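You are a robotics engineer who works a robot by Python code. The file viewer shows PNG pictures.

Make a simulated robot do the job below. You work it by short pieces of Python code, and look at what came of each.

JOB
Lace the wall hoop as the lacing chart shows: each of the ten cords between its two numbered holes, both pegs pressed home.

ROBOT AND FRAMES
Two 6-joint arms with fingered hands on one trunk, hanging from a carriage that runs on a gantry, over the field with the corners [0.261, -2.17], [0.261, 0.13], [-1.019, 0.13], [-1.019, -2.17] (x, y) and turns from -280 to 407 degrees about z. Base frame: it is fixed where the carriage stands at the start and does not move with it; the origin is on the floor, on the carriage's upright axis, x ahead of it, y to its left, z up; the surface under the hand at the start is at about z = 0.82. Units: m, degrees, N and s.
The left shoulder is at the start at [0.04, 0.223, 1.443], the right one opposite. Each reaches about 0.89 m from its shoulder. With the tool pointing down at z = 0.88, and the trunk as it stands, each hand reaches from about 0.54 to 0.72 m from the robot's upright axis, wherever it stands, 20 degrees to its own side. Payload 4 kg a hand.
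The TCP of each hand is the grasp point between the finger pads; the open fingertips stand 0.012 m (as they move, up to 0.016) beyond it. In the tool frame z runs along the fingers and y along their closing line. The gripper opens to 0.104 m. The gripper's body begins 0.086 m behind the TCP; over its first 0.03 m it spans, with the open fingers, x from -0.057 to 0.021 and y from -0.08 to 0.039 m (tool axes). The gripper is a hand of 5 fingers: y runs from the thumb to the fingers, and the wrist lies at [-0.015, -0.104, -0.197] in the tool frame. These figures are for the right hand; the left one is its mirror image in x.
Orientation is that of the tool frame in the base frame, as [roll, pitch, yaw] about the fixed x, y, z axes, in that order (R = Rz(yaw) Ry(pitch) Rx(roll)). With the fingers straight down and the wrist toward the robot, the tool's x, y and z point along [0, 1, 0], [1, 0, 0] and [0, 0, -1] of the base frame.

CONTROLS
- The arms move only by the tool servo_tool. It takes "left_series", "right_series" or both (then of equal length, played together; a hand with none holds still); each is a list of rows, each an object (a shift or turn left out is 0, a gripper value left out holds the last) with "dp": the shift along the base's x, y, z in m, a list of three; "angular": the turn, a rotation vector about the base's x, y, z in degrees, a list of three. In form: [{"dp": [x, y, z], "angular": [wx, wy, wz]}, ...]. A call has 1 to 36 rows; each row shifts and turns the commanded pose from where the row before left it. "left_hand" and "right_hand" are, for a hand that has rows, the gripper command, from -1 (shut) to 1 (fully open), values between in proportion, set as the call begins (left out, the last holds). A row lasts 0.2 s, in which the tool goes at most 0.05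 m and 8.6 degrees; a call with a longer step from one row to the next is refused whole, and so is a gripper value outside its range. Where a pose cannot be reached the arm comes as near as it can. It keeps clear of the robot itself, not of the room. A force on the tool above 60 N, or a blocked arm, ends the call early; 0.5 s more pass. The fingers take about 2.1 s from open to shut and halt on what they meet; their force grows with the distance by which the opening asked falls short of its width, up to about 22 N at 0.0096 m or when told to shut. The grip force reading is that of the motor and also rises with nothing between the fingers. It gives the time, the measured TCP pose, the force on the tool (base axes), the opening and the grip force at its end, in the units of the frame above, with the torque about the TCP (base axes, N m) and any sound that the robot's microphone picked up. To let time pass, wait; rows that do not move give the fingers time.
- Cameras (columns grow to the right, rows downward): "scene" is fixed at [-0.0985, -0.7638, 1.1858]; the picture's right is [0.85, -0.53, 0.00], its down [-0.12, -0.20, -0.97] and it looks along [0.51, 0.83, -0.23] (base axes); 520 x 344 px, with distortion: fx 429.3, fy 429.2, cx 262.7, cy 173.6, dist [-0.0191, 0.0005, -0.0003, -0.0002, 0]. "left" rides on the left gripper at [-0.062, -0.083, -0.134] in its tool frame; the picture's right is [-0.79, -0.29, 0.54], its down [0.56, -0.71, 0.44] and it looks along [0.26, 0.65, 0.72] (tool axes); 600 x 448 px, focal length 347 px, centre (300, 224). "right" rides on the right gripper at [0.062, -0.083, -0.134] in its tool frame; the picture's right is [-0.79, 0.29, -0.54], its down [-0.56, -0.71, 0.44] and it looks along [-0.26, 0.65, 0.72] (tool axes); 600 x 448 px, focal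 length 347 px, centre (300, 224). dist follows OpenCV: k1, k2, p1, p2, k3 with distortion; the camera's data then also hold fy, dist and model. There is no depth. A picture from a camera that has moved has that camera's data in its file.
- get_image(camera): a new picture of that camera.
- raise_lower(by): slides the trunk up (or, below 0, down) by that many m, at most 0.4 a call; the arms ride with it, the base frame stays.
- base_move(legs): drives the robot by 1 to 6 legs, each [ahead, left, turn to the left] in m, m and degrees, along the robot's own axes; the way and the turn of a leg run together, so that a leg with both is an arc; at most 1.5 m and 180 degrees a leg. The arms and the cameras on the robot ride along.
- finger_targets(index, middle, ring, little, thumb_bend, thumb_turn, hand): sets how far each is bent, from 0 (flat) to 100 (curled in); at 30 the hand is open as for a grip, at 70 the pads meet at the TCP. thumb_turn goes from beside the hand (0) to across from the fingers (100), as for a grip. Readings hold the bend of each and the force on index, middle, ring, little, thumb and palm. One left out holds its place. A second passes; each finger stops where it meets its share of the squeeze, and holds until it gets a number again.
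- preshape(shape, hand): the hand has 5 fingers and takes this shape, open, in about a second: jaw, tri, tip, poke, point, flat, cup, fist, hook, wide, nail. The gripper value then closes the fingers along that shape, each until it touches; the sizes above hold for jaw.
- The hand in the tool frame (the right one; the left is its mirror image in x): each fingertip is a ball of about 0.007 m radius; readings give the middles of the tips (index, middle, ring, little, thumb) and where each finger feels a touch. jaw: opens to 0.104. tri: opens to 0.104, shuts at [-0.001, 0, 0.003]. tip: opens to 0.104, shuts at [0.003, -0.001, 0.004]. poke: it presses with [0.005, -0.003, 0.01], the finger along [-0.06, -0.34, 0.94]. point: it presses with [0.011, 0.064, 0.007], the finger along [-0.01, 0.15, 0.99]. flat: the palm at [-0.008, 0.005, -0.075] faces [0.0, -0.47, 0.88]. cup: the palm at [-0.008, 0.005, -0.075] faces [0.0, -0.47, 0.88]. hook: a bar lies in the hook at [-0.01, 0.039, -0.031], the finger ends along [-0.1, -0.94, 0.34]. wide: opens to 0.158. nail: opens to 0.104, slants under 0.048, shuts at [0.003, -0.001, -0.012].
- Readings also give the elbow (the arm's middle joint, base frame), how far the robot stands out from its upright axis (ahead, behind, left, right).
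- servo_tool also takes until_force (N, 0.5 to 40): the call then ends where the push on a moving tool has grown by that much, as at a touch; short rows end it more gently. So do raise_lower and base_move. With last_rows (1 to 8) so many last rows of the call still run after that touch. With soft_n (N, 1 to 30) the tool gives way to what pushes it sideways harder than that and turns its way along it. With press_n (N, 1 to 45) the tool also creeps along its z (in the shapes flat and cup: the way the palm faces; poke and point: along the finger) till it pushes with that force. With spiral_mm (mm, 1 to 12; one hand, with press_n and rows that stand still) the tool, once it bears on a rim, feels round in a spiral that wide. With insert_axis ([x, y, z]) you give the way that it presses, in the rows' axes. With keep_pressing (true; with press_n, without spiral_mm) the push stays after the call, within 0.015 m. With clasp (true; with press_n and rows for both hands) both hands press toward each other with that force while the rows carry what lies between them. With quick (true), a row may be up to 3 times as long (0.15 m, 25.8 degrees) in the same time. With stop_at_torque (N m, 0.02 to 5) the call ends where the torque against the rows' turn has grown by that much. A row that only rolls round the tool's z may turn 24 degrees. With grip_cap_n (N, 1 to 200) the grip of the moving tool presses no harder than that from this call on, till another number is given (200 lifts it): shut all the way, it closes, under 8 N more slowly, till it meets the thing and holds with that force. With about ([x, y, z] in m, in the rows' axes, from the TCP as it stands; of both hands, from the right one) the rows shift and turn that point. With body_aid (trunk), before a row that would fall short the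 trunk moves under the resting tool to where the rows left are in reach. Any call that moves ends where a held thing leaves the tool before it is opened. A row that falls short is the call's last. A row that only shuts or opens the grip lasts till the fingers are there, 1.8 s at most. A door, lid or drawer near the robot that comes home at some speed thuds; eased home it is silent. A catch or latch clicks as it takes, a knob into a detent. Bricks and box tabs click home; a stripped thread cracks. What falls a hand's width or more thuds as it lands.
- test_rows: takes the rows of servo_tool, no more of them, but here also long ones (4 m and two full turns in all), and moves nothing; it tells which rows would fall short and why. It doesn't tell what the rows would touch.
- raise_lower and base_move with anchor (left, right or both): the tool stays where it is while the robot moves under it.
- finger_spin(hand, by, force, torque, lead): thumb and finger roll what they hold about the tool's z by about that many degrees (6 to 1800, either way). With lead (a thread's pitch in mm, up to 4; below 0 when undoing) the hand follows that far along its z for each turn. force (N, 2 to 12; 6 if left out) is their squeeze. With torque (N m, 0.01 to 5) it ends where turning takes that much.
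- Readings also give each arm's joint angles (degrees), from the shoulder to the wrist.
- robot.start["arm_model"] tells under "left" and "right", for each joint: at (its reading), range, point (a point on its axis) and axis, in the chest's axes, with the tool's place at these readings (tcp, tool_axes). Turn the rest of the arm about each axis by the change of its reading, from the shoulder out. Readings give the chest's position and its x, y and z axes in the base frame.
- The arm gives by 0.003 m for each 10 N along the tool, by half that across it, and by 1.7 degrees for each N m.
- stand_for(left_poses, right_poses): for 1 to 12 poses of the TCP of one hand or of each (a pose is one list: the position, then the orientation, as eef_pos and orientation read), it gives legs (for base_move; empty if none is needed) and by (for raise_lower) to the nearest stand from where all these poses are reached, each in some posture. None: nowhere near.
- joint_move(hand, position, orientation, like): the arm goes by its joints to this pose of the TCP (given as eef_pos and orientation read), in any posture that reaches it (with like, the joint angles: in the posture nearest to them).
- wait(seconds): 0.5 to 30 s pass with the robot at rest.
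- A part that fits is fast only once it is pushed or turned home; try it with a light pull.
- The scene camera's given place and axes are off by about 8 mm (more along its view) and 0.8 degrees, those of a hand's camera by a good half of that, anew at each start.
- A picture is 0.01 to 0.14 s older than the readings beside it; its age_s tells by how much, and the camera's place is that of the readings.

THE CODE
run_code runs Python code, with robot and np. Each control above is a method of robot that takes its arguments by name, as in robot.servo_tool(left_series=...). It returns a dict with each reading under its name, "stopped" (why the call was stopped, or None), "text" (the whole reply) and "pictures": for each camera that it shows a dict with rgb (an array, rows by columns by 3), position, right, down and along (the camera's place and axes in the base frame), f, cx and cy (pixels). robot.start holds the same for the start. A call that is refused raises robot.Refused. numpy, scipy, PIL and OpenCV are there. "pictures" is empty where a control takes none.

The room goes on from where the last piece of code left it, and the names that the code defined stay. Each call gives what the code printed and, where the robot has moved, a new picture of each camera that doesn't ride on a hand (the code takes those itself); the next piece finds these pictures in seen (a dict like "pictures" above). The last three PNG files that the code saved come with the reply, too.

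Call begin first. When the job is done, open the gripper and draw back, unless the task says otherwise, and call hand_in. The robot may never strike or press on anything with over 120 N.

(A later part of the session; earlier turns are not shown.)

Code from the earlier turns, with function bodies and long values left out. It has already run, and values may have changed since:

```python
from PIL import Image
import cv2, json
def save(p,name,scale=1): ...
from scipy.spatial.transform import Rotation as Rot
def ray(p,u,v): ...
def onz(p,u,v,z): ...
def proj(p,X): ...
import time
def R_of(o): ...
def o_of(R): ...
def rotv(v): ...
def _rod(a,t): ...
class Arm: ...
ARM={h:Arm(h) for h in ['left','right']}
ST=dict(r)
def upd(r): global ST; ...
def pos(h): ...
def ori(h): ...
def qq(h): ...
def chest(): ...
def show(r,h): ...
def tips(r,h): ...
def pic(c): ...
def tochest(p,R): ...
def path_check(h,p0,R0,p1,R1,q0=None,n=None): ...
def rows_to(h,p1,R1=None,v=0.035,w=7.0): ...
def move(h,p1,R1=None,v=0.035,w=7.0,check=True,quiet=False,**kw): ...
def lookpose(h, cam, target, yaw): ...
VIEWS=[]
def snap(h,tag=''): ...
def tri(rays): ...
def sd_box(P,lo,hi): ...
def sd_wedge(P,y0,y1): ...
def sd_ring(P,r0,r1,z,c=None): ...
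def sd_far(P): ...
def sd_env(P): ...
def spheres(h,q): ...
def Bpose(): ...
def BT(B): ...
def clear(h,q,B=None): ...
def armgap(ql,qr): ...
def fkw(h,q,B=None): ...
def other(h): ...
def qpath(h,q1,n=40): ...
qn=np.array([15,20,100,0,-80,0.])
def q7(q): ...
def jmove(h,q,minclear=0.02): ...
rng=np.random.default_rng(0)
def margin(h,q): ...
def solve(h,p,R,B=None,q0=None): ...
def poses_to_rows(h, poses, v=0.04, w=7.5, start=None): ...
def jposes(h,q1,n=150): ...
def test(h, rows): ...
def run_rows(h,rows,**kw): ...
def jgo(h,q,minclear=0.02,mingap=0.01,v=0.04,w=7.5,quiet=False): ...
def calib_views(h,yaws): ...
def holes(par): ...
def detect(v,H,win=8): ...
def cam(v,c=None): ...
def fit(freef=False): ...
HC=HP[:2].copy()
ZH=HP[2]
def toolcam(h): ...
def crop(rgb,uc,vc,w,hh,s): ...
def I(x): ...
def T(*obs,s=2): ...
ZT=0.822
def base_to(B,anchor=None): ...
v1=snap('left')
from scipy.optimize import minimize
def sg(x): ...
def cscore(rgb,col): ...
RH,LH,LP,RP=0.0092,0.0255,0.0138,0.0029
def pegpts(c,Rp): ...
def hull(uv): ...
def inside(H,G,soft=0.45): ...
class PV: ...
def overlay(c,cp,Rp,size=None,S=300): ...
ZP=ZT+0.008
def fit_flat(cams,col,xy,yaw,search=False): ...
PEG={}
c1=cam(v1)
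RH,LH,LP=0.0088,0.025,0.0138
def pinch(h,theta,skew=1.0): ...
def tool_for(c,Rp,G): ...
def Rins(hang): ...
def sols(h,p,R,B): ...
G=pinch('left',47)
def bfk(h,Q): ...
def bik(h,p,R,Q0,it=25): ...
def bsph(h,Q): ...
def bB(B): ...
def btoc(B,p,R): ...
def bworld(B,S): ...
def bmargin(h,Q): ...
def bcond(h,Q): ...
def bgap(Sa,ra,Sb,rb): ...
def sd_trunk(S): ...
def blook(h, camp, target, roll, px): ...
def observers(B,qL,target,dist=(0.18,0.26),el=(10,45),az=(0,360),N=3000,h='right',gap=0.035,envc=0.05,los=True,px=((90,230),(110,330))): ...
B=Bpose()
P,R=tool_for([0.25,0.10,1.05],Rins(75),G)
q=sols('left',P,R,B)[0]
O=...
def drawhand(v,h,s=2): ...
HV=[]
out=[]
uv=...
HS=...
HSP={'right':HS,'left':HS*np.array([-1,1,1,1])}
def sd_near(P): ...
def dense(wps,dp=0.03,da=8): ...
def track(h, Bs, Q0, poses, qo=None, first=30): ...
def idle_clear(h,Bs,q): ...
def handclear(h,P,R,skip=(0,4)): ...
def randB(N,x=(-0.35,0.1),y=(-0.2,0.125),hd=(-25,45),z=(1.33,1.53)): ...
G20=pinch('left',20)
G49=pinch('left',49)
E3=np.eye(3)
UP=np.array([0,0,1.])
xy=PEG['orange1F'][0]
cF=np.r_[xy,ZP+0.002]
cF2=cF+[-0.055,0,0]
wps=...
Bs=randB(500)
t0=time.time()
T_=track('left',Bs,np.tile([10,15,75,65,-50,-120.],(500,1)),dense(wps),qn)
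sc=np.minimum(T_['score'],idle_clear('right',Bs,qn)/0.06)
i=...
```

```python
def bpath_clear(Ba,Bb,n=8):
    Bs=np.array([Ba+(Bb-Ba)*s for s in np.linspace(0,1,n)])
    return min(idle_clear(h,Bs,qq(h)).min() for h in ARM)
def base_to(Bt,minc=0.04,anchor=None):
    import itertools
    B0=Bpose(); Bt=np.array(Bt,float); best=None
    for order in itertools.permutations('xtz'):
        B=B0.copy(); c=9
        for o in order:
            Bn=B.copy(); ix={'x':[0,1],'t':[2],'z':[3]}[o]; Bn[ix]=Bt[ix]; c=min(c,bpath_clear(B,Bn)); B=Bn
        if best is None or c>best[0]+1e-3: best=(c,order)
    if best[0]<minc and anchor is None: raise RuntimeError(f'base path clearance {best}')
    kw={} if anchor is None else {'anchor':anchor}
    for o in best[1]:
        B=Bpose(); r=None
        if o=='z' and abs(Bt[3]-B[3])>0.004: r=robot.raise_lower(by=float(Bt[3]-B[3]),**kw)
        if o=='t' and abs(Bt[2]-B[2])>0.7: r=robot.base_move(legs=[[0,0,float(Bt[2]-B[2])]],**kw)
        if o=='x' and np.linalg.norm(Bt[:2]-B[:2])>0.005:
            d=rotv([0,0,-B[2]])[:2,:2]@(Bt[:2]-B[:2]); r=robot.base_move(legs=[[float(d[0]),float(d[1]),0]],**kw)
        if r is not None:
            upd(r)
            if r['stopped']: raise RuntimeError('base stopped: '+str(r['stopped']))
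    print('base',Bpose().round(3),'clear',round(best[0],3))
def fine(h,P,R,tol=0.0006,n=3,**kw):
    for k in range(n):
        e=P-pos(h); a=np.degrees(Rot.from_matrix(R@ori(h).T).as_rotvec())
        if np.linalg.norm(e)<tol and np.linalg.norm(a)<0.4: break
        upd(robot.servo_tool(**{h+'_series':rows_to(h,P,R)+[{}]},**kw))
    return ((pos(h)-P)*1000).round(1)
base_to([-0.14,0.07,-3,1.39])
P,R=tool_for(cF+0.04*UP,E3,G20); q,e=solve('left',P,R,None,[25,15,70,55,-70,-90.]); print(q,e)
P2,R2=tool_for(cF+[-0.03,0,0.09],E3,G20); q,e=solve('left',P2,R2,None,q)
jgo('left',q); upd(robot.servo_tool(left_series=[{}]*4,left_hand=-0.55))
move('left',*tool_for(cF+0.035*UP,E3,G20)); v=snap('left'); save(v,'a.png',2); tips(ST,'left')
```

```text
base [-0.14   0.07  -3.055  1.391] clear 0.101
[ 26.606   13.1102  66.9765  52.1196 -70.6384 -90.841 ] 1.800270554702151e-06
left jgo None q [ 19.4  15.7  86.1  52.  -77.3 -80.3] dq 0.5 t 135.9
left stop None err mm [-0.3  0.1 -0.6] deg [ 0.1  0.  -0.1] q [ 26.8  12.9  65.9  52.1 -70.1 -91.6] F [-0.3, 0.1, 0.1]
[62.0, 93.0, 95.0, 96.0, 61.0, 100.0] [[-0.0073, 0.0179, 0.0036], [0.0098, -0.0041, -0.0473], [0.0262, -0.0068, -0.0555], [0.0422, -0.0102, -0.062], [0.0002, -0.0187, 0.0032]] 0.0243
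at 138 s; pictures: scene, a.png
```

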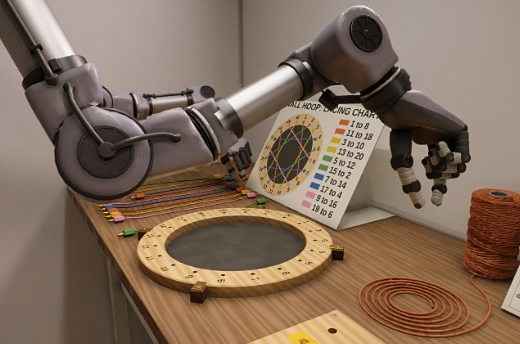

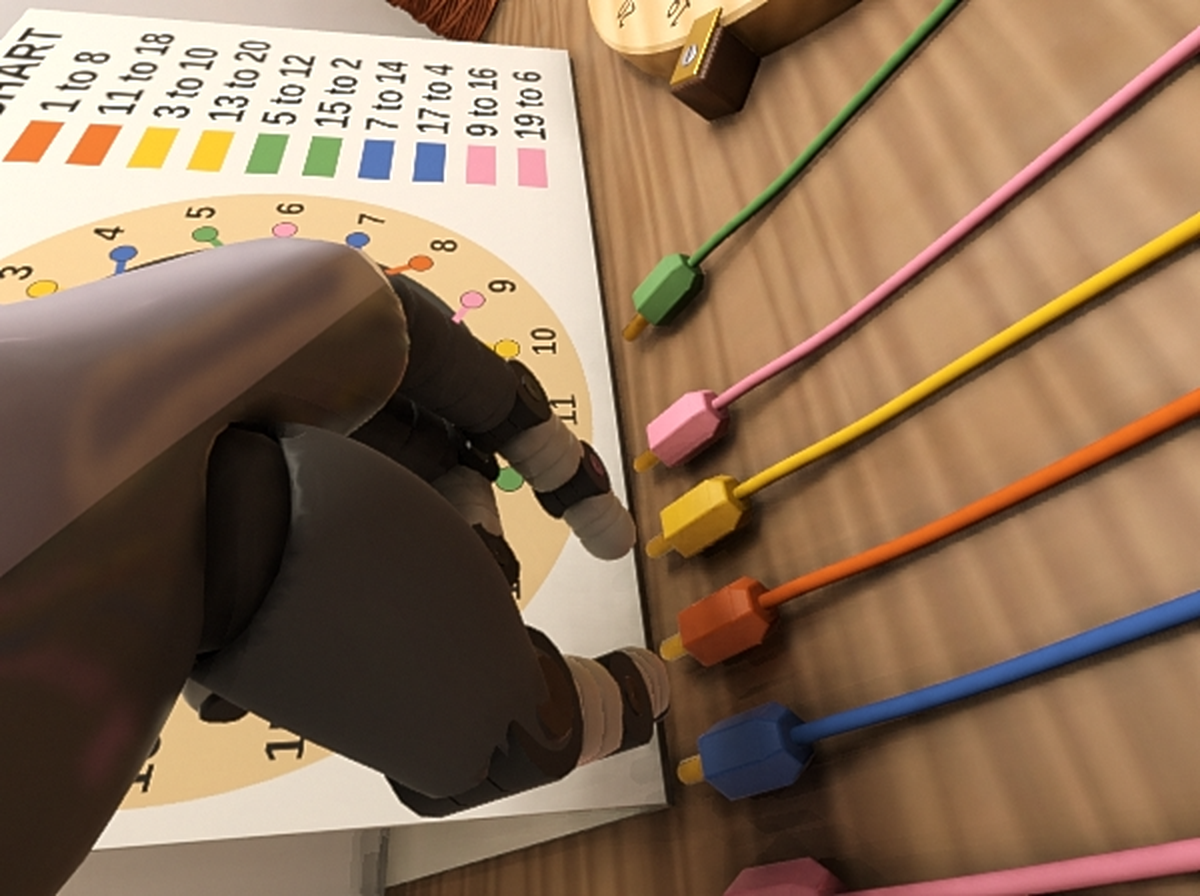

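```python
def cscore(rgb,col):
    im=rgb.astype(float)+4; f1=np.log(im[...,0]/im[...,1]); f2=np.log(im[...,1]/im[...,2])
    if col=='green': s=np.minimum(sg((0.03-f1)/0.12),sg((f2-0.12)/0.1))
    elif col=='blue': s=np.minimum(sg((0.08-f1)/0.1),sg((-0.02-f2)/0.14))
    elif col=='pink': s=np.minimum(sg((f1-f2-0.15)/0.14),np.minimum(sg((0.22-f2)/0.08),sg((f1-0.16)/0.06)))
    elif col=='orange': s=np.minimum(sg((f1-0.50)/0.1),sg((f1-0.5*f2)/0.1))
    elif col=='yellow': s=np.minimum(sg((f2-1.2*f1-0.32)/0.18),sg((0.45-f1)/0.07))
    elif col=='pin': s=np.minimum(sg((f2-0.70)/0.25),sg((0.6*f2-f1)/0.1))
    return s
c=cam(v); out=[]
for n in ['orange1F','yellow1F','blue1F','pink1F','green1F']:
    xy,yaw,sc=fit_flat([c],n[:-2],*PEG[n]); print(n,xy,round(yaw,1),round(sc,1),((xy-PEG[n][0])*1000).round(1)); out.append(overlay(c,np.r_[xy,ZP],rotv([0,0,yaw]),S=300))
Image.fromarray(np.hstack(out)).save('b.png')
xy,yaw,sc=fit_flat([c,c1],'orange',*PEG['orange1F']); cF=np.r_[xy,ZP+0.0025]; print(xy,yaw)
P,R=tool_for(cF+0.016*UP,E3,G20); move('left',P,R); print(fine('left',P,R))
for dz in (0.011,0.007,0.003,0.0):
    r=move('left',*tool_for(cF+dz*UP,E3,G20),v=0.002,until_force=3,quiet=True); print(dz,pos('left'),r['left_contact_force'],r['left_finger forces'])
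    if r['stopped']: break
v=snap('left'); save(v,'a.png',2)
```

```text
orange1F [0.4766 0.3154] -4.4 8.0 [-1.8  0.7]
yellow1F [0.4779 0.2814] 2.0 5.0 [-0.2  0.2]
blue1F [0.4771 0.3454] -0.2 6.7 [-1.3 -0.2]
pink1F [0.4781 0.2499] 2.0 6.6 [-0.4 -0.4]
green1F [0.4738 0.19  ] 9.9 6.7 [1.3 2.2]
[0.4777 0.3149] -2.2337248176856406
left stop None err mm [ 1.4 -1.1  0.2] deg [-0.5 -0.2 -0.1] q [ 27.8  12.8  60.9  53.9 -67.6 -95.3] F [-0.2, 0.0, 0.0]
[-0.6 -0.7 -0.7]
0.011 [0.4809 0.3138 0.8491] [-0.7, -0.4, -0.3] [0.0, 0.0, 0.0, 0.1, 0.0, 0.0]
0.007 [0.4787 0.3156 0.8437] [-0.5, 0.0, -0.6] [0.0, 0.0, 0.0, 0.0, 0.0, 0.0]
0.003 [0.4812 0.3177 0.8417] [0.4, -1.0, -0.2] [0.0, 0.0, 0.0, 0.0, 0.0, 0.1]
0.0 [0.4792 0.3154 0.8354] [0.0, 0.3, -0.7] [0.1, 0.1, 0.0, 0.0, 0.0, 0.0]
at 144 s; pictures: scene, b.png, a.png
```

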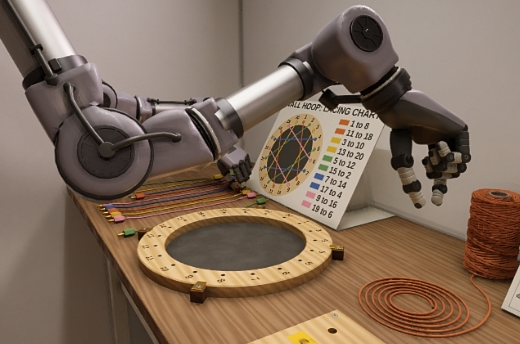

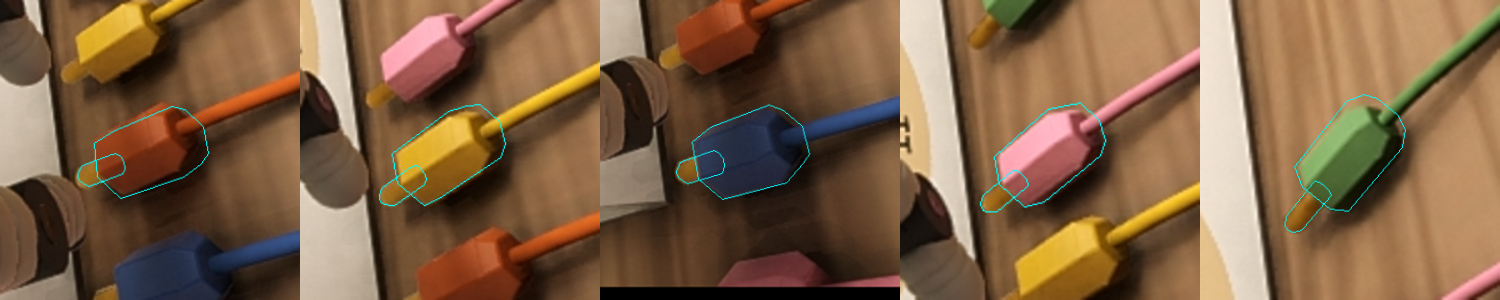

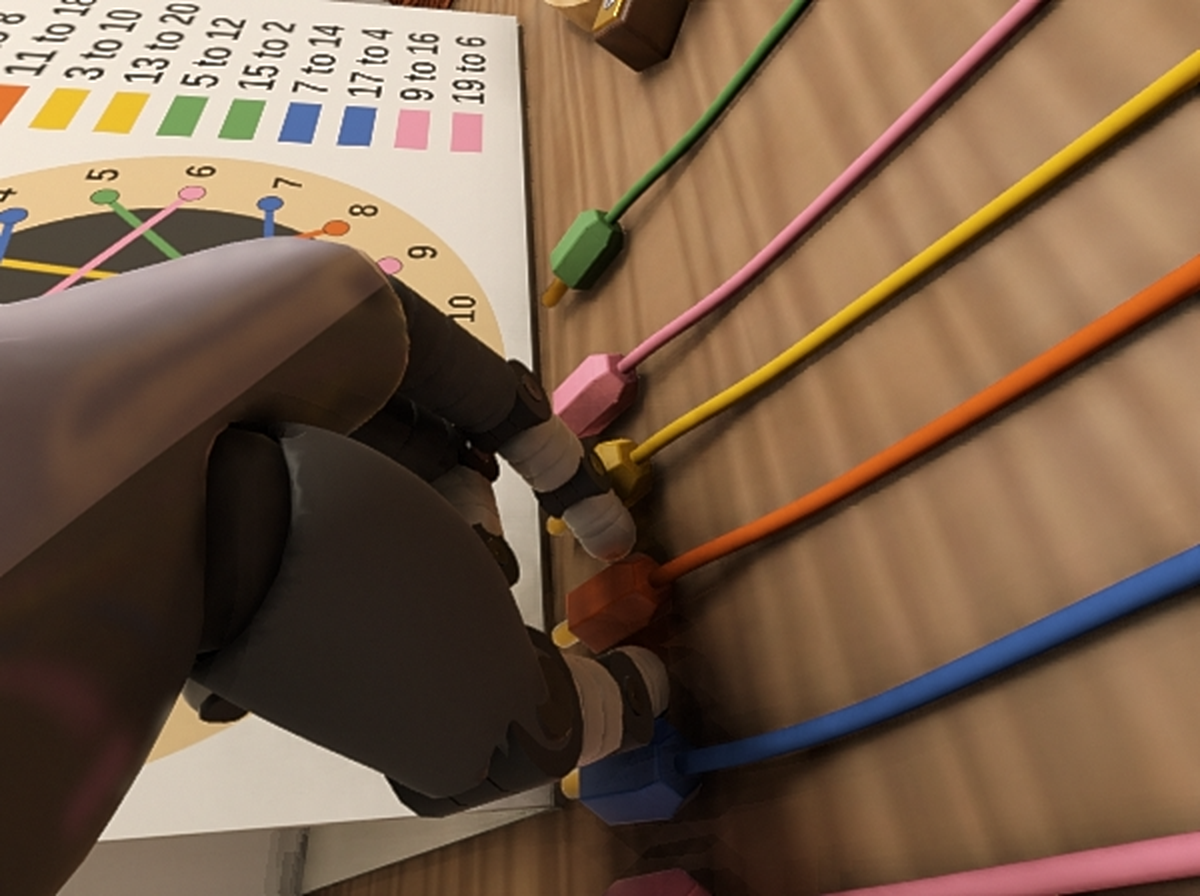

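```python
print(tool_for(cF,E3,G20)[0],pos('left'))
r=upd(robot.servo_tool(left_series=[{}]*5,left_hand=-1,grip_cap_n=12)); show(r,'left'); tips(r,'left')
print([k for k in r.keys() if 'touch' in k]); print([l for l in r['text'].split('\n') if 'touch' in l or 'sound' in l])
va=snap('left')
for k in range(4):
    r=upd(robot.servo_tool(left_series=[{'dp':[0,0,0.004]}])); print(pos('left'),r['left_contact_force'])
r=upd(robot.servo_tool(left_series=[{'dp':[-0.0055,0,0.001]}]*10)); show(r,'left'); tips(r,'left')
v=snap('left'); save(v,'a.png',2)
```

```text
[0.4798 0.3159 0.837 ] [0.4792 0.3154 0.8354]
t 145.9 stop None pos [0.4799, 0.3155, 0.8368] ori [174.2, -19.5, 14.4] F [-0.1, -0.1, 2.7] M [0.0, -0.01, 0.01] w 0.015 gf 5.0 ff [3.0, 0.0, 0.1, 0.1, 2.8, 0.0]
[69.0, 97.0, 98.0, 100.0, 65.0, 100.0] [[-0.0059, 0.0102, 0.0034], [0.0102, -0.0046, -0.0522], [0.0259, -0.0068, -0.059], [0.0422, -0.008, -0.0671], [0.001, -0.0104, 0.0015]] 0.015
['left_touch']
['left_touch: [[-0.0062, 0.0073, 0.0048], -, -, -, [-0.0023, -0.0071, 0.0042]]']
[0.4786 0.3157 0.8386] [1.0, 0.5, 0.6]
[0.4789 0.3136 0.8426] [-0.7, 0.5, 1.0]
[0.4784 0.3148 0.8462] [-0.3, 0.5, 0.2]
[0.4788 0.3141 0.8497] [0.5, -0.2, 1.0]
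t 151.5 stop None pos [0.4233, 0.3148, 0.861] ori [174.3, -19.3, 14.4] F [0.1, 0.5, 0.8] M [0.02, 0.04, 0.01] w 0.0 gf 12.2 ff [0.0, 0.0, 0.0, 0.0, 0.0, 0.0]
[71.0, 100.0, 100.0, 100.0, 70.0, 100.0] [[-0.0056, 0.001, 0.004], [0.0099, -0.0021, -0.0582], [0.0269, -0.0052, -0.066], [0.0427, -0.0071, -0.0701], [0.0037, -0.0018, 0.002]] 0.0
at 152 s; pictures: scene, a.png
```

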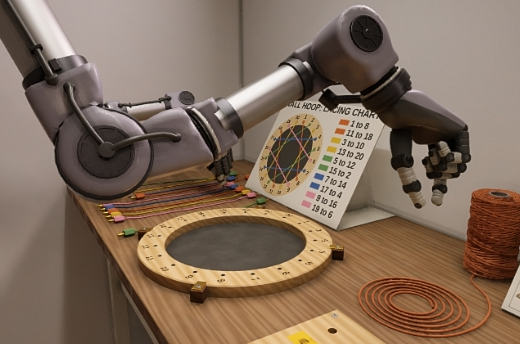

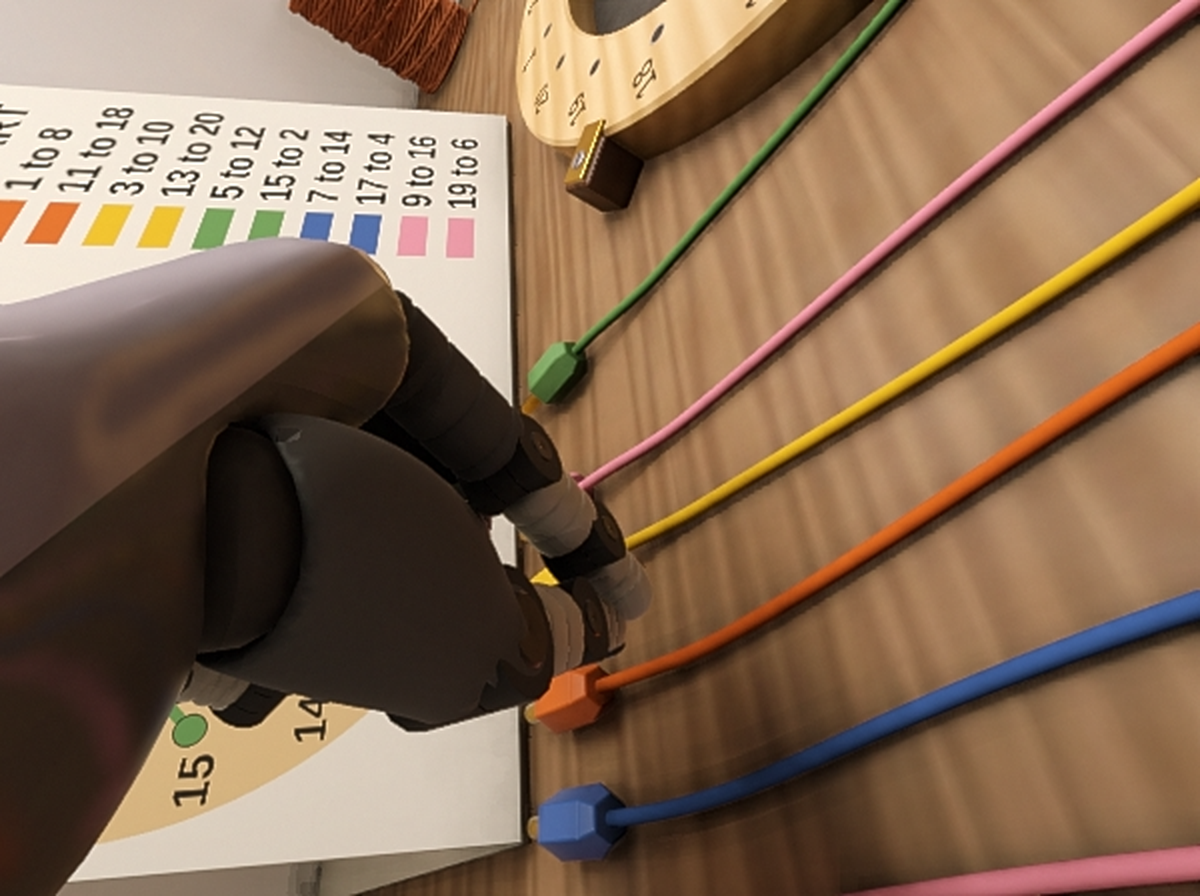

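```python
out=[]
for w in (VIEWS[va['i']-1],va,v):
    im,f,_=crop(w['rgb'],305,300,110,110,5); tc=toolcam('left')
    for t,rr in zip(w['tips'][[0,4]],(0.007,0.0085)): cv2.circle(im,I(f(proj(tc,t))),int(5*rr*346.8/((t-tc['position'])@tc['along'])),(255,0,0),1)
    for P_ in pegpts(np.r_[xy,ZP],E3): cv2.polylines(im,[np.round(f(hull(proj(cam(w),P_)))).astype(np.int32)],True,(0,255,255),1)
    out.append(cv2.convertScaleAbs(im,alpha=1.6))
Image.fromarray(np.hstack(out)).save('a.png')
```

```text
at 152 s; pictures: a.png
```

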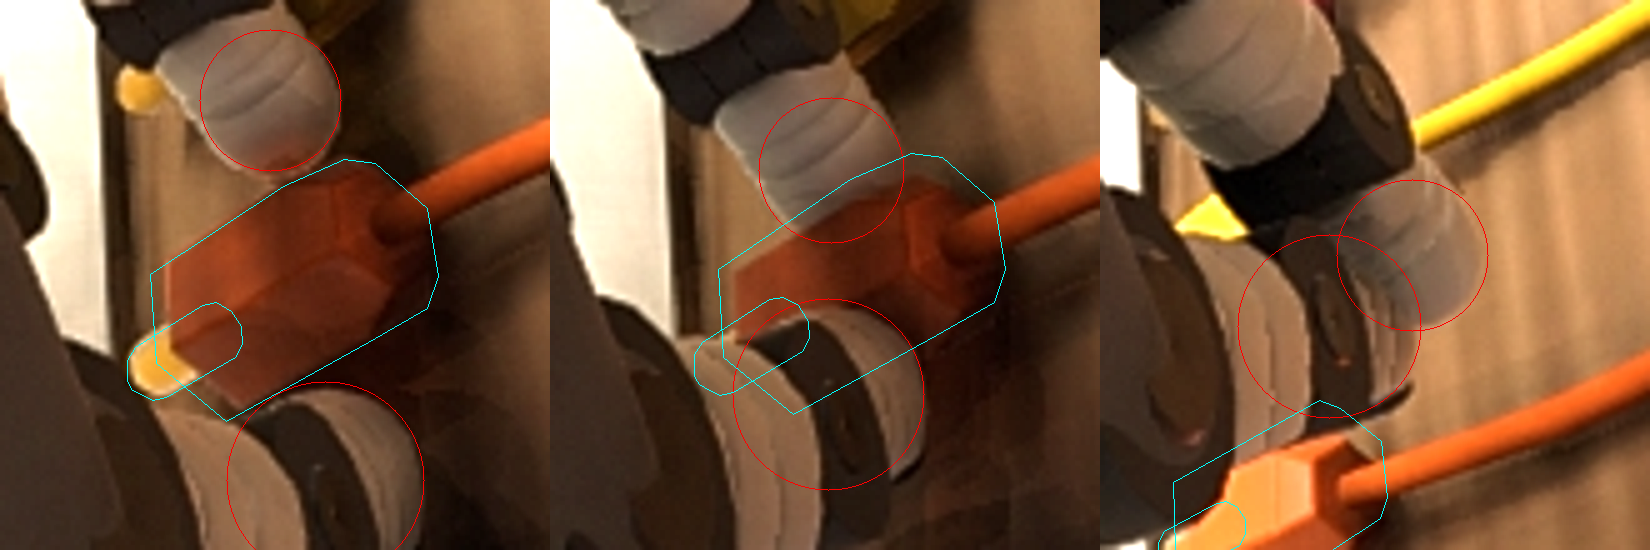

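```python
def touch(r,h):
    return [l for l in r['text'].split('\n') if l.startswith(h+'_touch') or 'sound' in l.lower() or 'heard' in l.lower()]
def wtips(h): return pos(h)+np.array(ST[h+'_fingertips'])[[0,4]]@ori(h).T
def step(h,d=(0,0,0),a=(0,0,0),n=1,hold=0,**kw):
    return upd(robot.servo_tool(**{h+'_series':[{'dp':(np.array(d,float)/n).tolist(),'angular':(np.array(a,float)/n).tolist()}]*n+[{}]*hold},**kw))
step('left',hold=4,left_hand=-0.5)
r=step('left',[-0.02,0,-0.018],n=3)
for k in range(14):
    r=step('left',[0,0,-0.001],hold=2); print(wtips('left')[:,2],r['left_mean force'],r['left_finger forces'],touch(r,'left'))
    if r['left_mean force'][2]>2.5: break
v=snap('left'); save(v,'a.png',2)
```

```text
[0.8369 0.8353] [-0.38, 0.16, -0.28] [0.1, 0.0, 0.0, 0.0, 0.1, 0.0] []
[0.8375 0.8359] [-0.06, 0.1, 0.2] [0.0, 0.0, 0.0, 0.0, 0.0, 0.1] []
[0.8345 0.8331] [0.18, 0.2, -0.28] [0.0, 0.0, 0.0, 0.1, 0.1, 0.1] []
[0.8341 0.8325] [0.02, -0.32, 0.0] [0.1, 0.0, 0.0, 0.0, 0.1, 0.0] []
[0.833  0.8314] [-0.14, 0.24, -0.33] [0.0, 0.1, 0.0, 0.1, 0.1, 0.0] []
[0.8326 0.831 ] [-0.44, -0.01, -0.25] [0.0, 0.1, 0.0, 0.0, 0.0, 0.1] []
[0.8327 0.8311] [-0.07, -0.08, 0.21] [0.0, 0.1, 0.0, 0.0, 0.1, 0.0] []
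[0.8298 0.8284] [-0.2, 0.56, 0.06] [0.0, 0.0, 0.1, 0.0, 0.3, 0.0] ['left_touch: [-, -, -, -, [-0.0025, -0.0243, 0.0114]]']
[0.83   0.8305] [0.21, -0.16, 1.93] [0.0, 0.0, 0.0, 0.1, 1.9, 0.0] ['left_touch: [-, -, -, -, [-0.0035, -0.0221, 0.0125]]']
[0.8301 0.8303] [-0.47, -0.64, 6.24] [0.1, 0.0, 0.0, 0.0, 6.3, 0.1] ['left_touch: [-, -, -, -, [-0.0044, -0.023, 0.012]]']
at 162 s; pictures: scene, a.png
```

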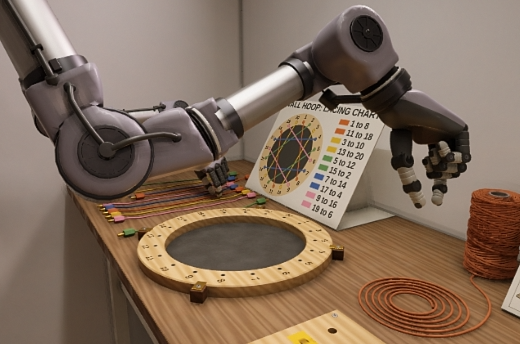

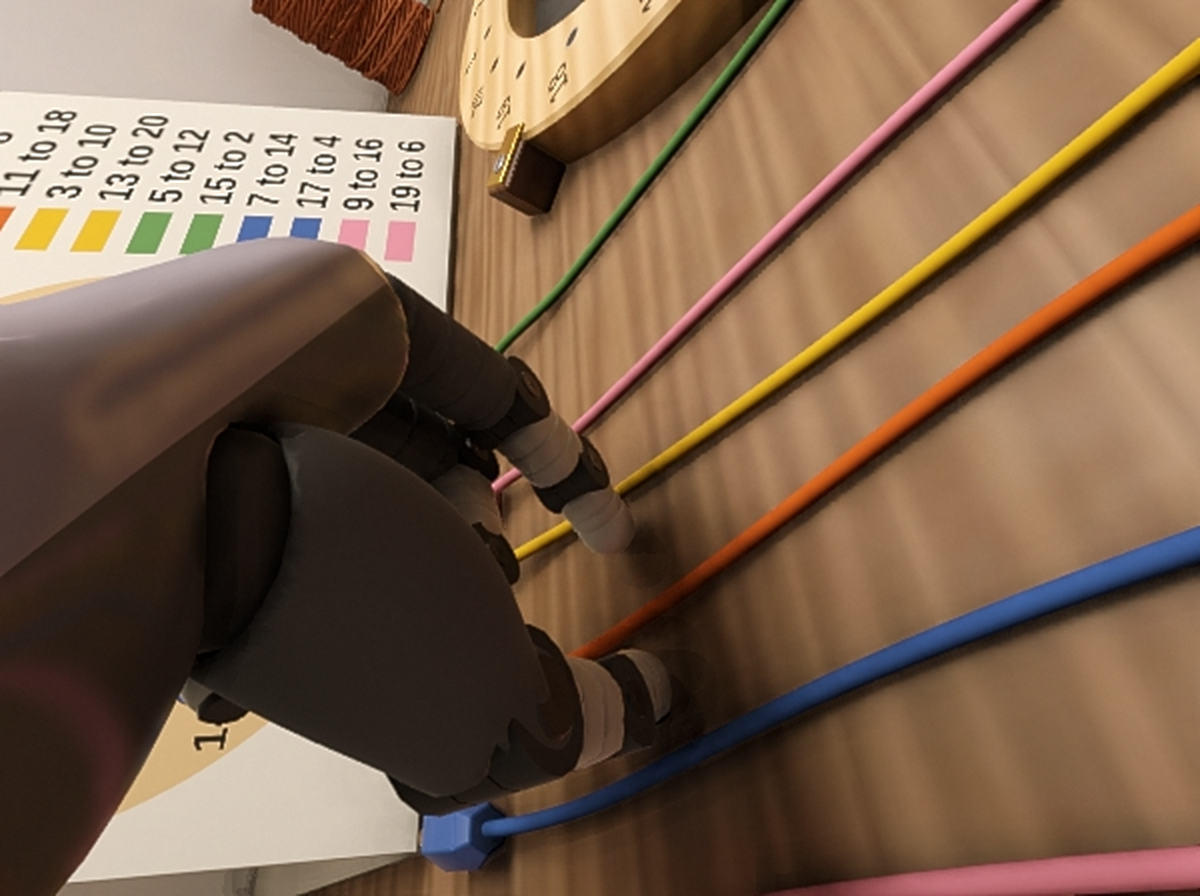

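```python
ZT=0.821; ZP=ZT+0.0077
step('left',[0,0,0.03],n=3)
cF=np.r_[PEG['orange1F'][0],ZP]
move('left',*tool_for(cF+0.032*UP,E3,G20)); step('left',hold=3,left_hand=-0.55)
v=snap('left'); c=cam(v); out=[]
for n in ['orange1F','yellow1F','blue1F']:
    xy,yaw,sc=fit_flat([c],n[:-2],*PEG[n]); print(n,xy,round(yaw,1),round(sc,1),((xy-PEG[n][0])*1000).round(1)); out.append(overlay(c,np.r_[xy,ZP],rotv([0,0,yaw]),S=400))
Image.fromarray(np.hstack(out)).save('b.png')
```

```text
left stop None err mm [ 0.4 -1.5 -1. ] deg [ 0.1  0.  -0.1] q [ 27.   12.6  64.5  52.2 -69.4 -92.6] F [-1.1, 0.3, 0.1]
orange1F [0.4768 0.319 ] -10.3 7.9 [-1.5  4.3]
yellow1F [0.4791 0.2797] 4.3 4.6 [ 1.  -1.5]
blue1F [0.4778 0.3504] -5.3 6.4 [-0.5  4.8]
at 165 s; pictures: scene, b.png
```

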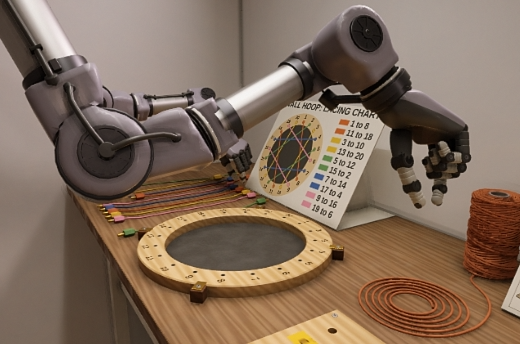

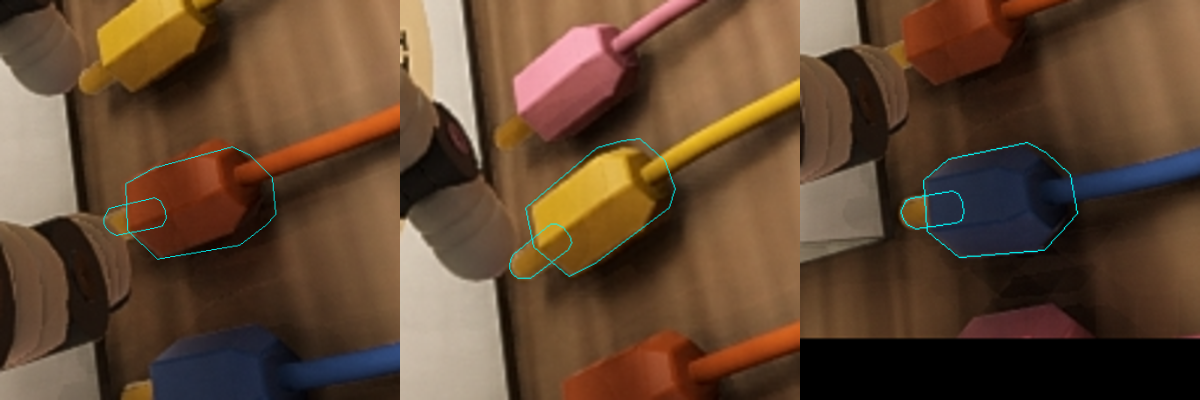

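```python
CH,RB=0.004,0.0065
def pegpts(c,Rp):
    an=np.radians(np.arange(6)*60); ring=np.c_[np.zeros(6),np.cos(an),np.sin(an)]
    head=np.vstack([ring*RH+[LH/2,0,0],ring*RH+[-LH/2+CH,0,0],ring*RB+[-LH/2,0,0]])
    an=np.radians(np.arange(10)*36); ring=np.c_[np.zeros(10),np.cos(an),np.sin(an)]
    pin=np.vstack([ring*RP+[LH/2,0,0],ring*RP+[LH/2+LP-0.002,0,0],ring*RP*0.55+[LH/2+LP,0,0]])
    return c+head@Rp.T,c+pin@Rp.T
out=[]
for vv,n in ((VIEWS[1],'pink1N'),(VIEWS[2],'pink1N'),(v,'pink1F')):
    c=cam(vv); xy,yaw,sc=fit_flat([c],'pink',*PEG[n]); out.append(overlay(c,np.r_[xy,ZP],rotv([0,0,yaw]),S=600,size=75))
Image.fromarray(np.hstack(out)).save('a.png')
pvs=[(PV(cam(vv),'pink',np.r_[PEG[n][0],ZP],0.03),n) for vv,n in ((VIEWS[0],'pink1N'),(VIEWS[1],'pink1N'),(VIEWS[2],'pink1N'),(v,'pink1F'),(v1,'pink1F'))]
def f(x):
    global RH,LH,LP,CH,RB,RP
    RH,LH,LP,CH,RB,RP=x[:6]/1000
    return -sum(p.score(np.r_[PEG[n][0]+x[6+2*i:8+2*i]/1000,ZP],rotv([0,0,PEG[n][1]])) for i,(p,n) in enumerate(pvs))
o=minimize(f,np.r_[8.8,24,13.8,4,6.5,2.9,np.zeros(10)],method='Powell',options=dict(xtol=0.02,maxiter=6)); print(o.x); f(o.x)
```

```text
[ 8.9066 30.7737 14.0939 10.7708  0.318   2.8555  2.4464 -1.1329  1.5052 -0.7664  3.8636 -1.1465 -2.7199 -0.6932 -2.4289 -0.9913]
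at 165 s; pictures: a.png
```

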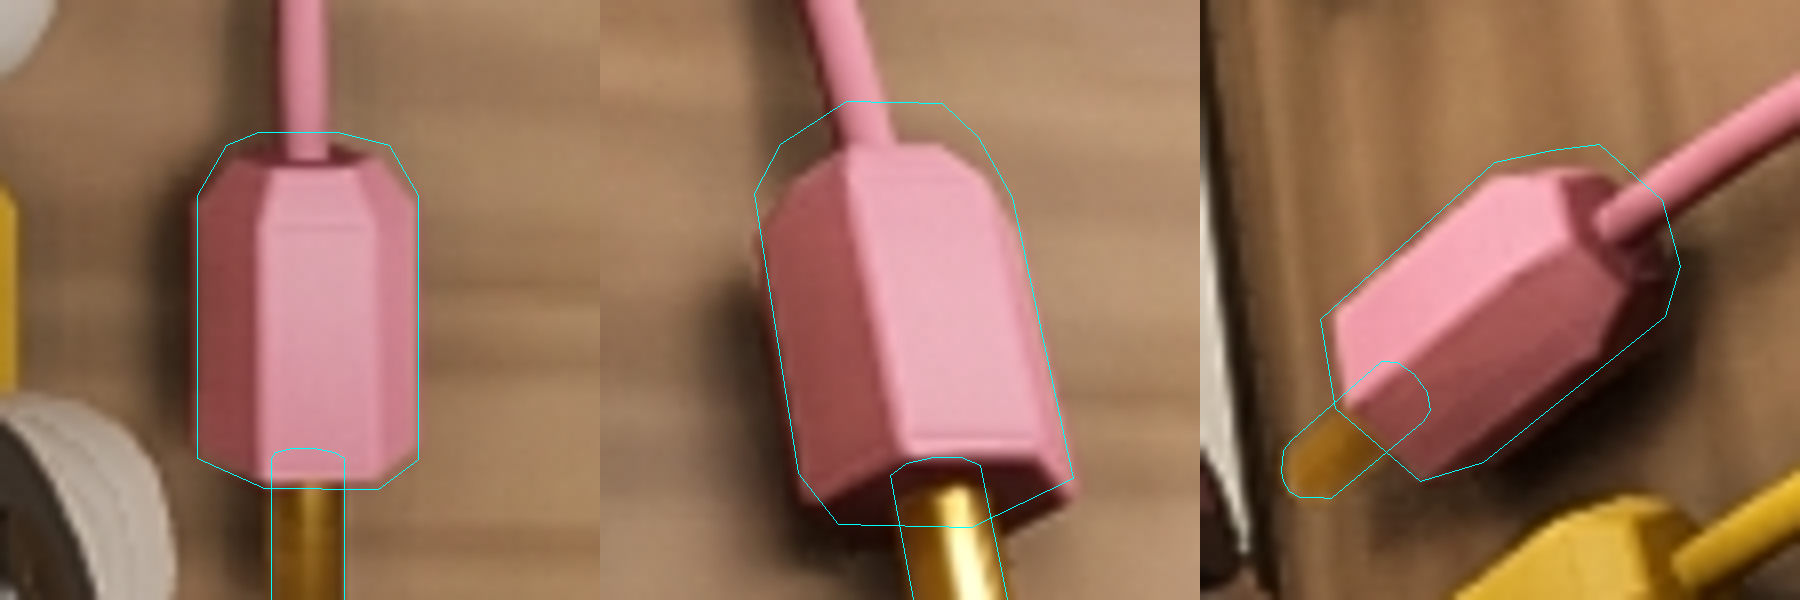

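```python
RH,LH,LP,CH,RB,RP=0.009,0.022,0.014,0.004,0.0062,0.0028
_cs=cscore
def cscore(rgb,col):
    s=_cs(rgb,col)
    if col in('orange','pin','yellow'):
        v=rgb[...,0].astype(float); s=np.minimum(s,np.maximum(sg((v-0.5*np.percentile(v,90))/12),-0.5))
    return s
c=cam(v); xy,yaw,sc=fit_flat([c],'orange',[0.477,0.318],-5); print(xy,yaw,sc)
Image.fromarray(overlay(c,np.r_[xy,ZP],rotv([0,0,yaw]),S=400)).save('b.png')
Rp=rotv([0,0,yaw*0.7]); cF=np.r_[xy,ZP]
P,R=tool_for(cF+0.016*UP,Rp,G20); move('left',P,R)
r=step('left',[0,0,-0.011],n=4,hold=1,until_force=3)
for k in range(8):
    r=step('left',[0,0,-0.001],hold=2); print(wtips('left').round(4).tolist(),r['left_mean force'],r['left_finger forces'],touch(r,'left'))
    if max(r['left_finger forces'])>0.6: break
v=snap('left'); save(v,'a.png',2)
```

```text
[0.4783 0.3166] -2.550404694711631 4.093254430454455
left stop None err mm [ 0.2 -1.1 -0.6] deg [-0.3  0.2  0.1] q [ 29.   12.9  58.5  54.3 -68.5 -97.4] F [0.3, 0.5, -0.5]
[[0.4797, 0.2986, 0.8337], [0.4784, 0.3363, 0.832]] [0.19, 0.19, 0.09] [0.1, 0.0, 0.0, 0.1, 0.0, 0.1] []
[[0.4798, 0.2989, 0.8328], [0.4785, 0.3366, 0.8311]] [-0.14, 0.06, 0.23] [0.0, 0.1, 0.1, 0.1, 0.1, 0.0] []
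[[0.479, 0.2996, 0.8329], [0.4777, 0.3373, 0.8312]] [-0.27, -0.31, -0.04] [0.0, 0.0, 0.1, 0.0, 0.1, 0.1] []
[[0.4791, 0.2997, 0.8324], [0.4778, 0.3374, 0.8307]] [-0.38, 0.38, 1.74] [0.1, 0.1, 0.0, 0.1, 1.5, 0.0] ['left_touch: [-, -, -, -, [-0.0044, -0.0234, 0.0127]]']
at 170 s; pictures: scene, b.png, a.png
```

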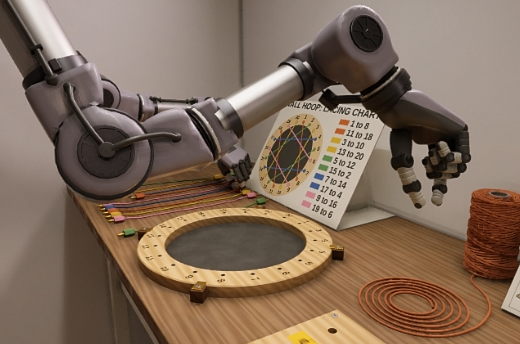

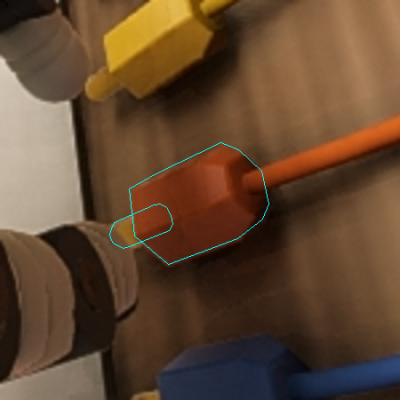

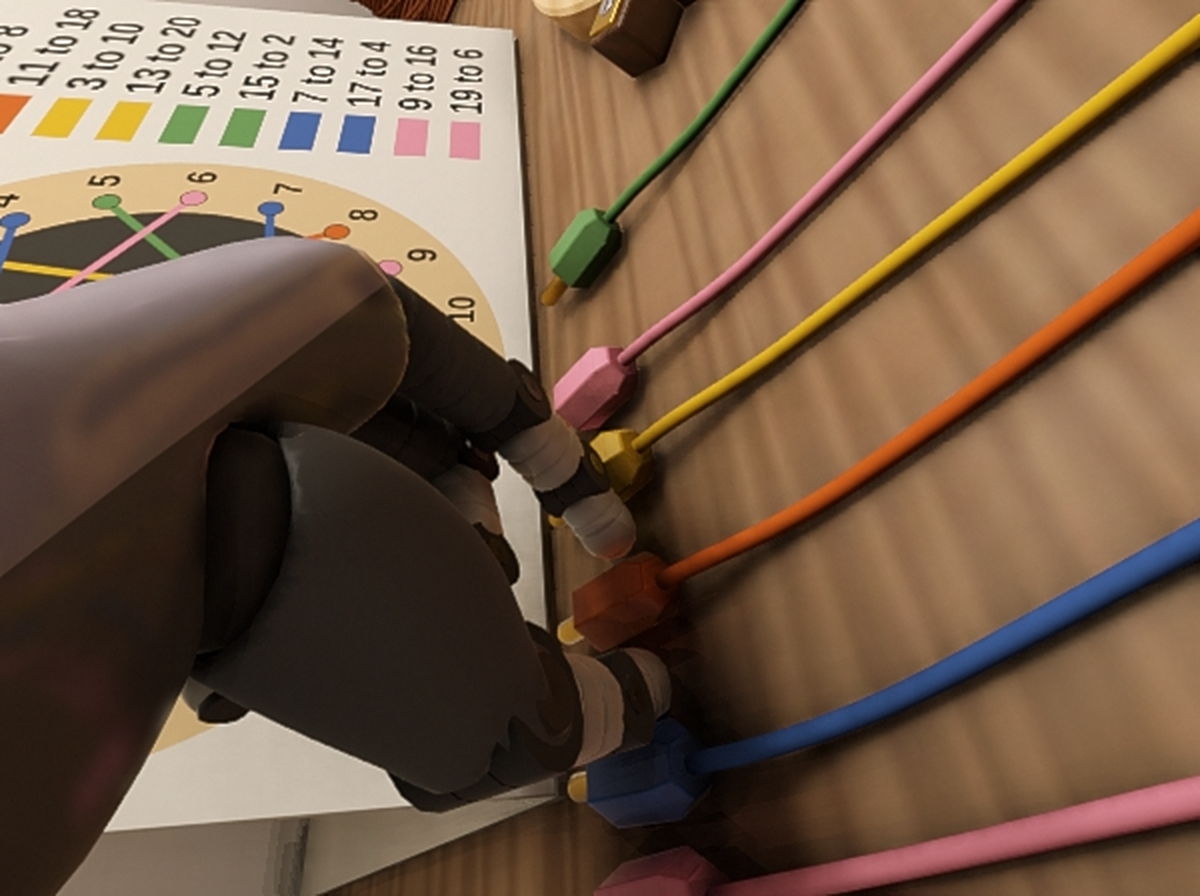

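```python
wt=wtips('left')
r=step('left',[0,0,0.0003],[6,0,0],n=3,hold=2,about=(wt[1]-pos('left')).tolist()); print(wtips('left').round(4).tolist(),r['left_mean force'],r['left_finger forces'],touch(r,'left'))
def grip_log(h,r): 
    t=np.array(r[h+'_fingertips']); print('t',r['t'],'w',r[h+'_grip_width'],'gf',r[h+'_gripper_force'],'ff',r[h+'_finger forces'],'F',r.get(h+'_mean force',r[h+'_contact_force']),t[0],t[4],touch(r,h),r['stopped'])
r=step('left',hold=2,left_hand=-1,grip_cap_n=4); grip_log('left',r)
for k in range(2): r=step('left',hold=2); grip_log('left',r)
def pinchview(w,h='left'):
    im,f,_=crop(w['rgb'],300,300,110,110,4); tc=toolcam(h)
    for t,rr in zip(w['tips'][[0,4]],(0.007,0.0085)): cv2.circle(im,I(f(proj(tc,t))),int(4*rr*346.8/((t-tc['position'])@tc['along'])),(255,0,0),1)
    return cv2.convertScaleAbs(im,alpha=1.5)
out=[pinchview(snap('left'))]
for k in range(2):
    r=step('left',[0,0,0.003],hold=2); grip_log('left',r); out.append(pinchview(snap('left')))
Image.fromarray(np.hstack(out)).save('a.png')
```

```text
[[0.4799, 0.2986, 0.8301], [0.4786, 0.3362, 0.8321]] [-0.41, -0.6, 3.39] [3.2, 0.1, 0.0, 0.0, 0.0, 0.1] ['left_touch: [[-0.0124, 0.019, 0.0126], -, -, -, -]']
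t 172.5 w 0.0103 gf 4.2 ff [7.0, 0.1, 0.0, 0.0, 3.8, 0.1] F [-0.41, -1.38, 4.09] [-0.0067  0.014   0.0049] [ 0.0013 -0.0121  0.0037] ['left_touch: [[-0.0082, 0.0114, 0.009], -, -, -, [-0.002, -0.007, 0.0052]]'] None
t 173.2 w 0.0103 gf 4.2 ff [7.1, 0.0, 0.0, 0.0, 3.8, 0.1] F [-0.22, -1.01, 4.15] [-0.0067  0.014   0.0049] [ 0.0013 -0.0121  0.0037] ['left_touch: [[-0.0077, 0.0107, 0.0087], -, -, -, [-0.0012, -0.0073, 0.0049]]'] None
t 173.9 w 0.0103 gf 3.9 ff [7.1, 0.0, 0.1, 0.0, 3.8, 0.1] F [-0.29, -1.34, 4.53] [-0.0067  0.014   0.0049] [ 0.0013 -0.0121  0.0037] ['left_touch: [[-0.0081, 0.011, 0.0089], -, -, -, [-0.0022, -0.0067, 0.0048]]'] None
t 174.9 w 0.0091 gf 2.6 ff [3.9, 0.1, 0.0, 0.0, 3.8, 0.1] F [0.38, -0.74, 1.74] [-0.0067  0.014   0.0049] [ 0.0013 -0.0121  0.0037] ['left_touch: [[-0.007, 0.0085, 0.0061], -, -, -, [-0.0022, -0.0076, 0.006]]'] None
t 175.7 w 0.0089 gf 2.6 ff [2.4, 0.0, 0.1, 0.0, 2.3, 0.1] F [0.03, -0.19, 1.96] [-0.0059  0.0107  0.0042] [ 0.0002 -0.0111  0.0034] ['left_touch: [[-0.0058, 0.0065, 0.0069], -, -, -, [-0.0028, -0.0061, 0.0058]]'] None
at 176 s; pictures: scene, a.png
```

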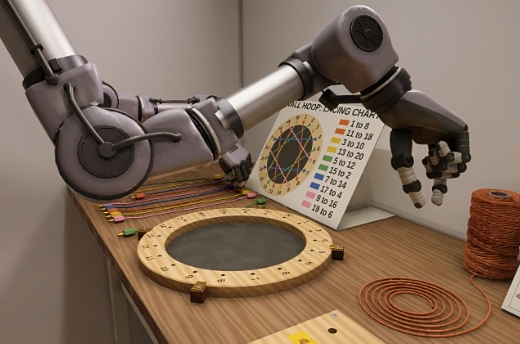

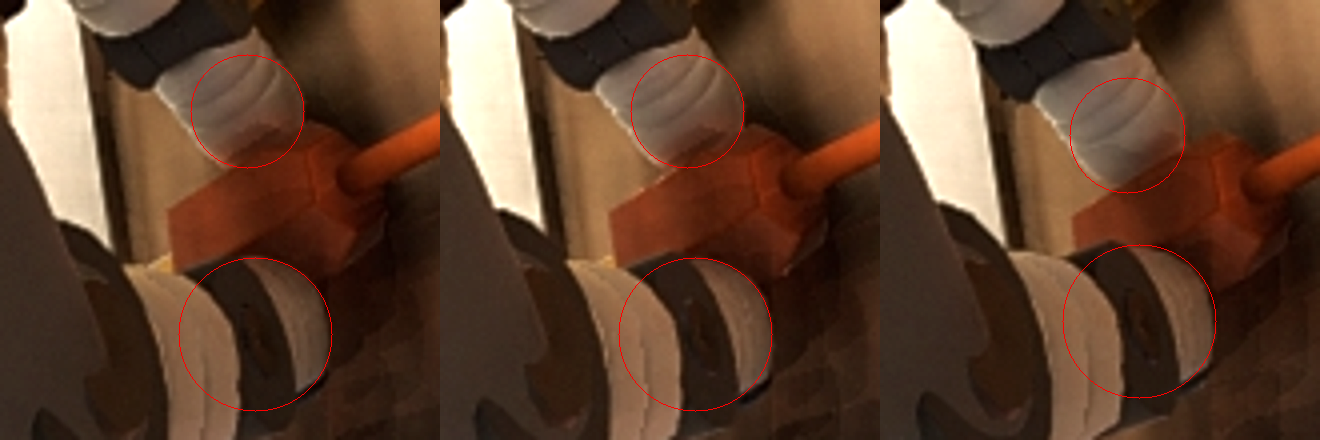

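```python
r=step('left',hold=4,left_hand=-0.55); r=step('left',[0,0,0.04],n=4); r=step('left',[-0.08,-0.05,0.08],n=4)
ZT=0.820; ZP=ZT+0.0078
upd(robot.preshape(shape='nail',hand='left'))
for g in [-0.2,-0.35,-0.45,-0.55,-0.65,-0.75,-0.85,-0.65]:
    r=step('left',hold=6,left_hand=g); t=np.array(r['left_fingertips']); print(g,r['left_grip_width'],t[0],t[4],np.linalg.norm(t[0]-t[4]).round(4),r['left_bend'])
B=Bpose(); P,R=tool_for([0.28,0.15,1.0],Rins(60),G); q=sols('left',P,R,B)[0]; print(q); jgo('left',q)
tgt=pos('left')+ori('left')@[0,0,-0.012]
O=observers(B,qq('left'),tgt,dist=(0.15,0.2),el=(0,45),los=False,N=4000,px=((100,200),(150,300))); print(len(O['Q']),np.histogram(O['az'],12,(0,360))[0])
want=-ori('left')[:,0]; dv=np.c_[np.cos(np.radians(O['az']))*np.cos(np.radians(O['el'])),np.sin(np.radians(O['az']))*np.cos(np.radians(O['el'])),np.sin(np.radians(O['el']))]
for i in np.argsort(-dv@want)[:20]:
    try: jgo('right',O['Q'][i]); break
    except RuntimeError as e: print(str(e)[:80])
print(dv[i]@ori('left')); step('left',hold=1); v=snap('right'); c=cam(v); uv=proj(c,tgt); im,f,_=crop(v['rgb'],uv[0],uv[1],220,180,5)
for t in np.array(ST['left_fingertips'])[[0,4]]: cv2.circle(im,I(f(proj(c,pos('left')+ori('left')@t))),4,(255,0,0),-1)
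for ax in (1,2): cv2.line(im,I(f(proj(c,pos('left')))),I(f(proj(c,pos('left')+0.01*ori('left')[:,ax]))),(0,255,0) if ax==1 else (0,0,255),2)
Image.fromarray(im).save('a.png')
```

```text
-0.2 0.041 [-0.0079  0.0266 -0.0122] [ 0.0001 -0.0291 -0.0129] 0.0563 [64.0, 93.0, 95.0, 96.0, 41.0, 100.0]
-0.35 0.0347 [-0.0077  0.0234 -0.0118] [-0.0004 -0.0249 -0.0122] 0.0489 [69.0, 93.0, 95.0, 96.0, 50.0, 100.0]
-0.45 0.0292 [-0.0083  0.0203 -0.0105] [ 0.0003 -0.0218 -0.0124] 0.043 [70.0, 93.0, 95.0, 96.0, 50.0, 100.0]
-0.55 0.0229 [-0.0078  0.0182 -0.011 ] [-0.0003 -0.0196 -0.0141] 0.0387 [71.0, 93.0, 95.0, 96.0, 50.0, 100.0]
-0.65 0.018 [-0.0073  0.0147 -0.0119] [ 0.0004 -0.0168 -0.0126] 0.0324 [72.0, 93.0, 95.0, 96.0, 50.0, 100.0]
-0.75 0.0126 [-0.0067  0.0141 -0.0126] [-0.0003 -0.0145 -0.0132] 0.0293 [73.0, 93.0, 95.0, 96.0, 50.0, 100.0]
-0.85 0.0071 [-0.007   0.0102 -0.01  ] [ 0.0003 -0.0126 -0.0128] 0.0241 [74.0, 93.0, 95.0, 96.0, 50.0, 100.0]
-0.65 0.0153 [-0.0072  0.015  -0.0113] [ 0.0003 -0.0177 -0.0124] 0.0336 [72.0, 93.0, 95.0, 96.0, 50.0, 100.0]
[  1.1578  -0.4006 120.8049  40.8923 -94.2767  14.8844]
left jgo None q [  1.3  -0.3 120.7  41.2 -94.   14.9] dq 0.3 t 199.7
Traceback (most recent call last):
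  File "code37", line 9, in <module>
    O=observers(B,qq('left'),tgt,dist=(0.15,0.2),el=(0,45),los=False,N=4000,px=((100,200),(150,300))); print(len(O['Q']),np.histogram(O['az'],12,(0,360))[0])
                                                                                                                 ~^^^^^
TypeError: 'NoneType' object is not subscriptable
at 200 s; pictures: scene
```

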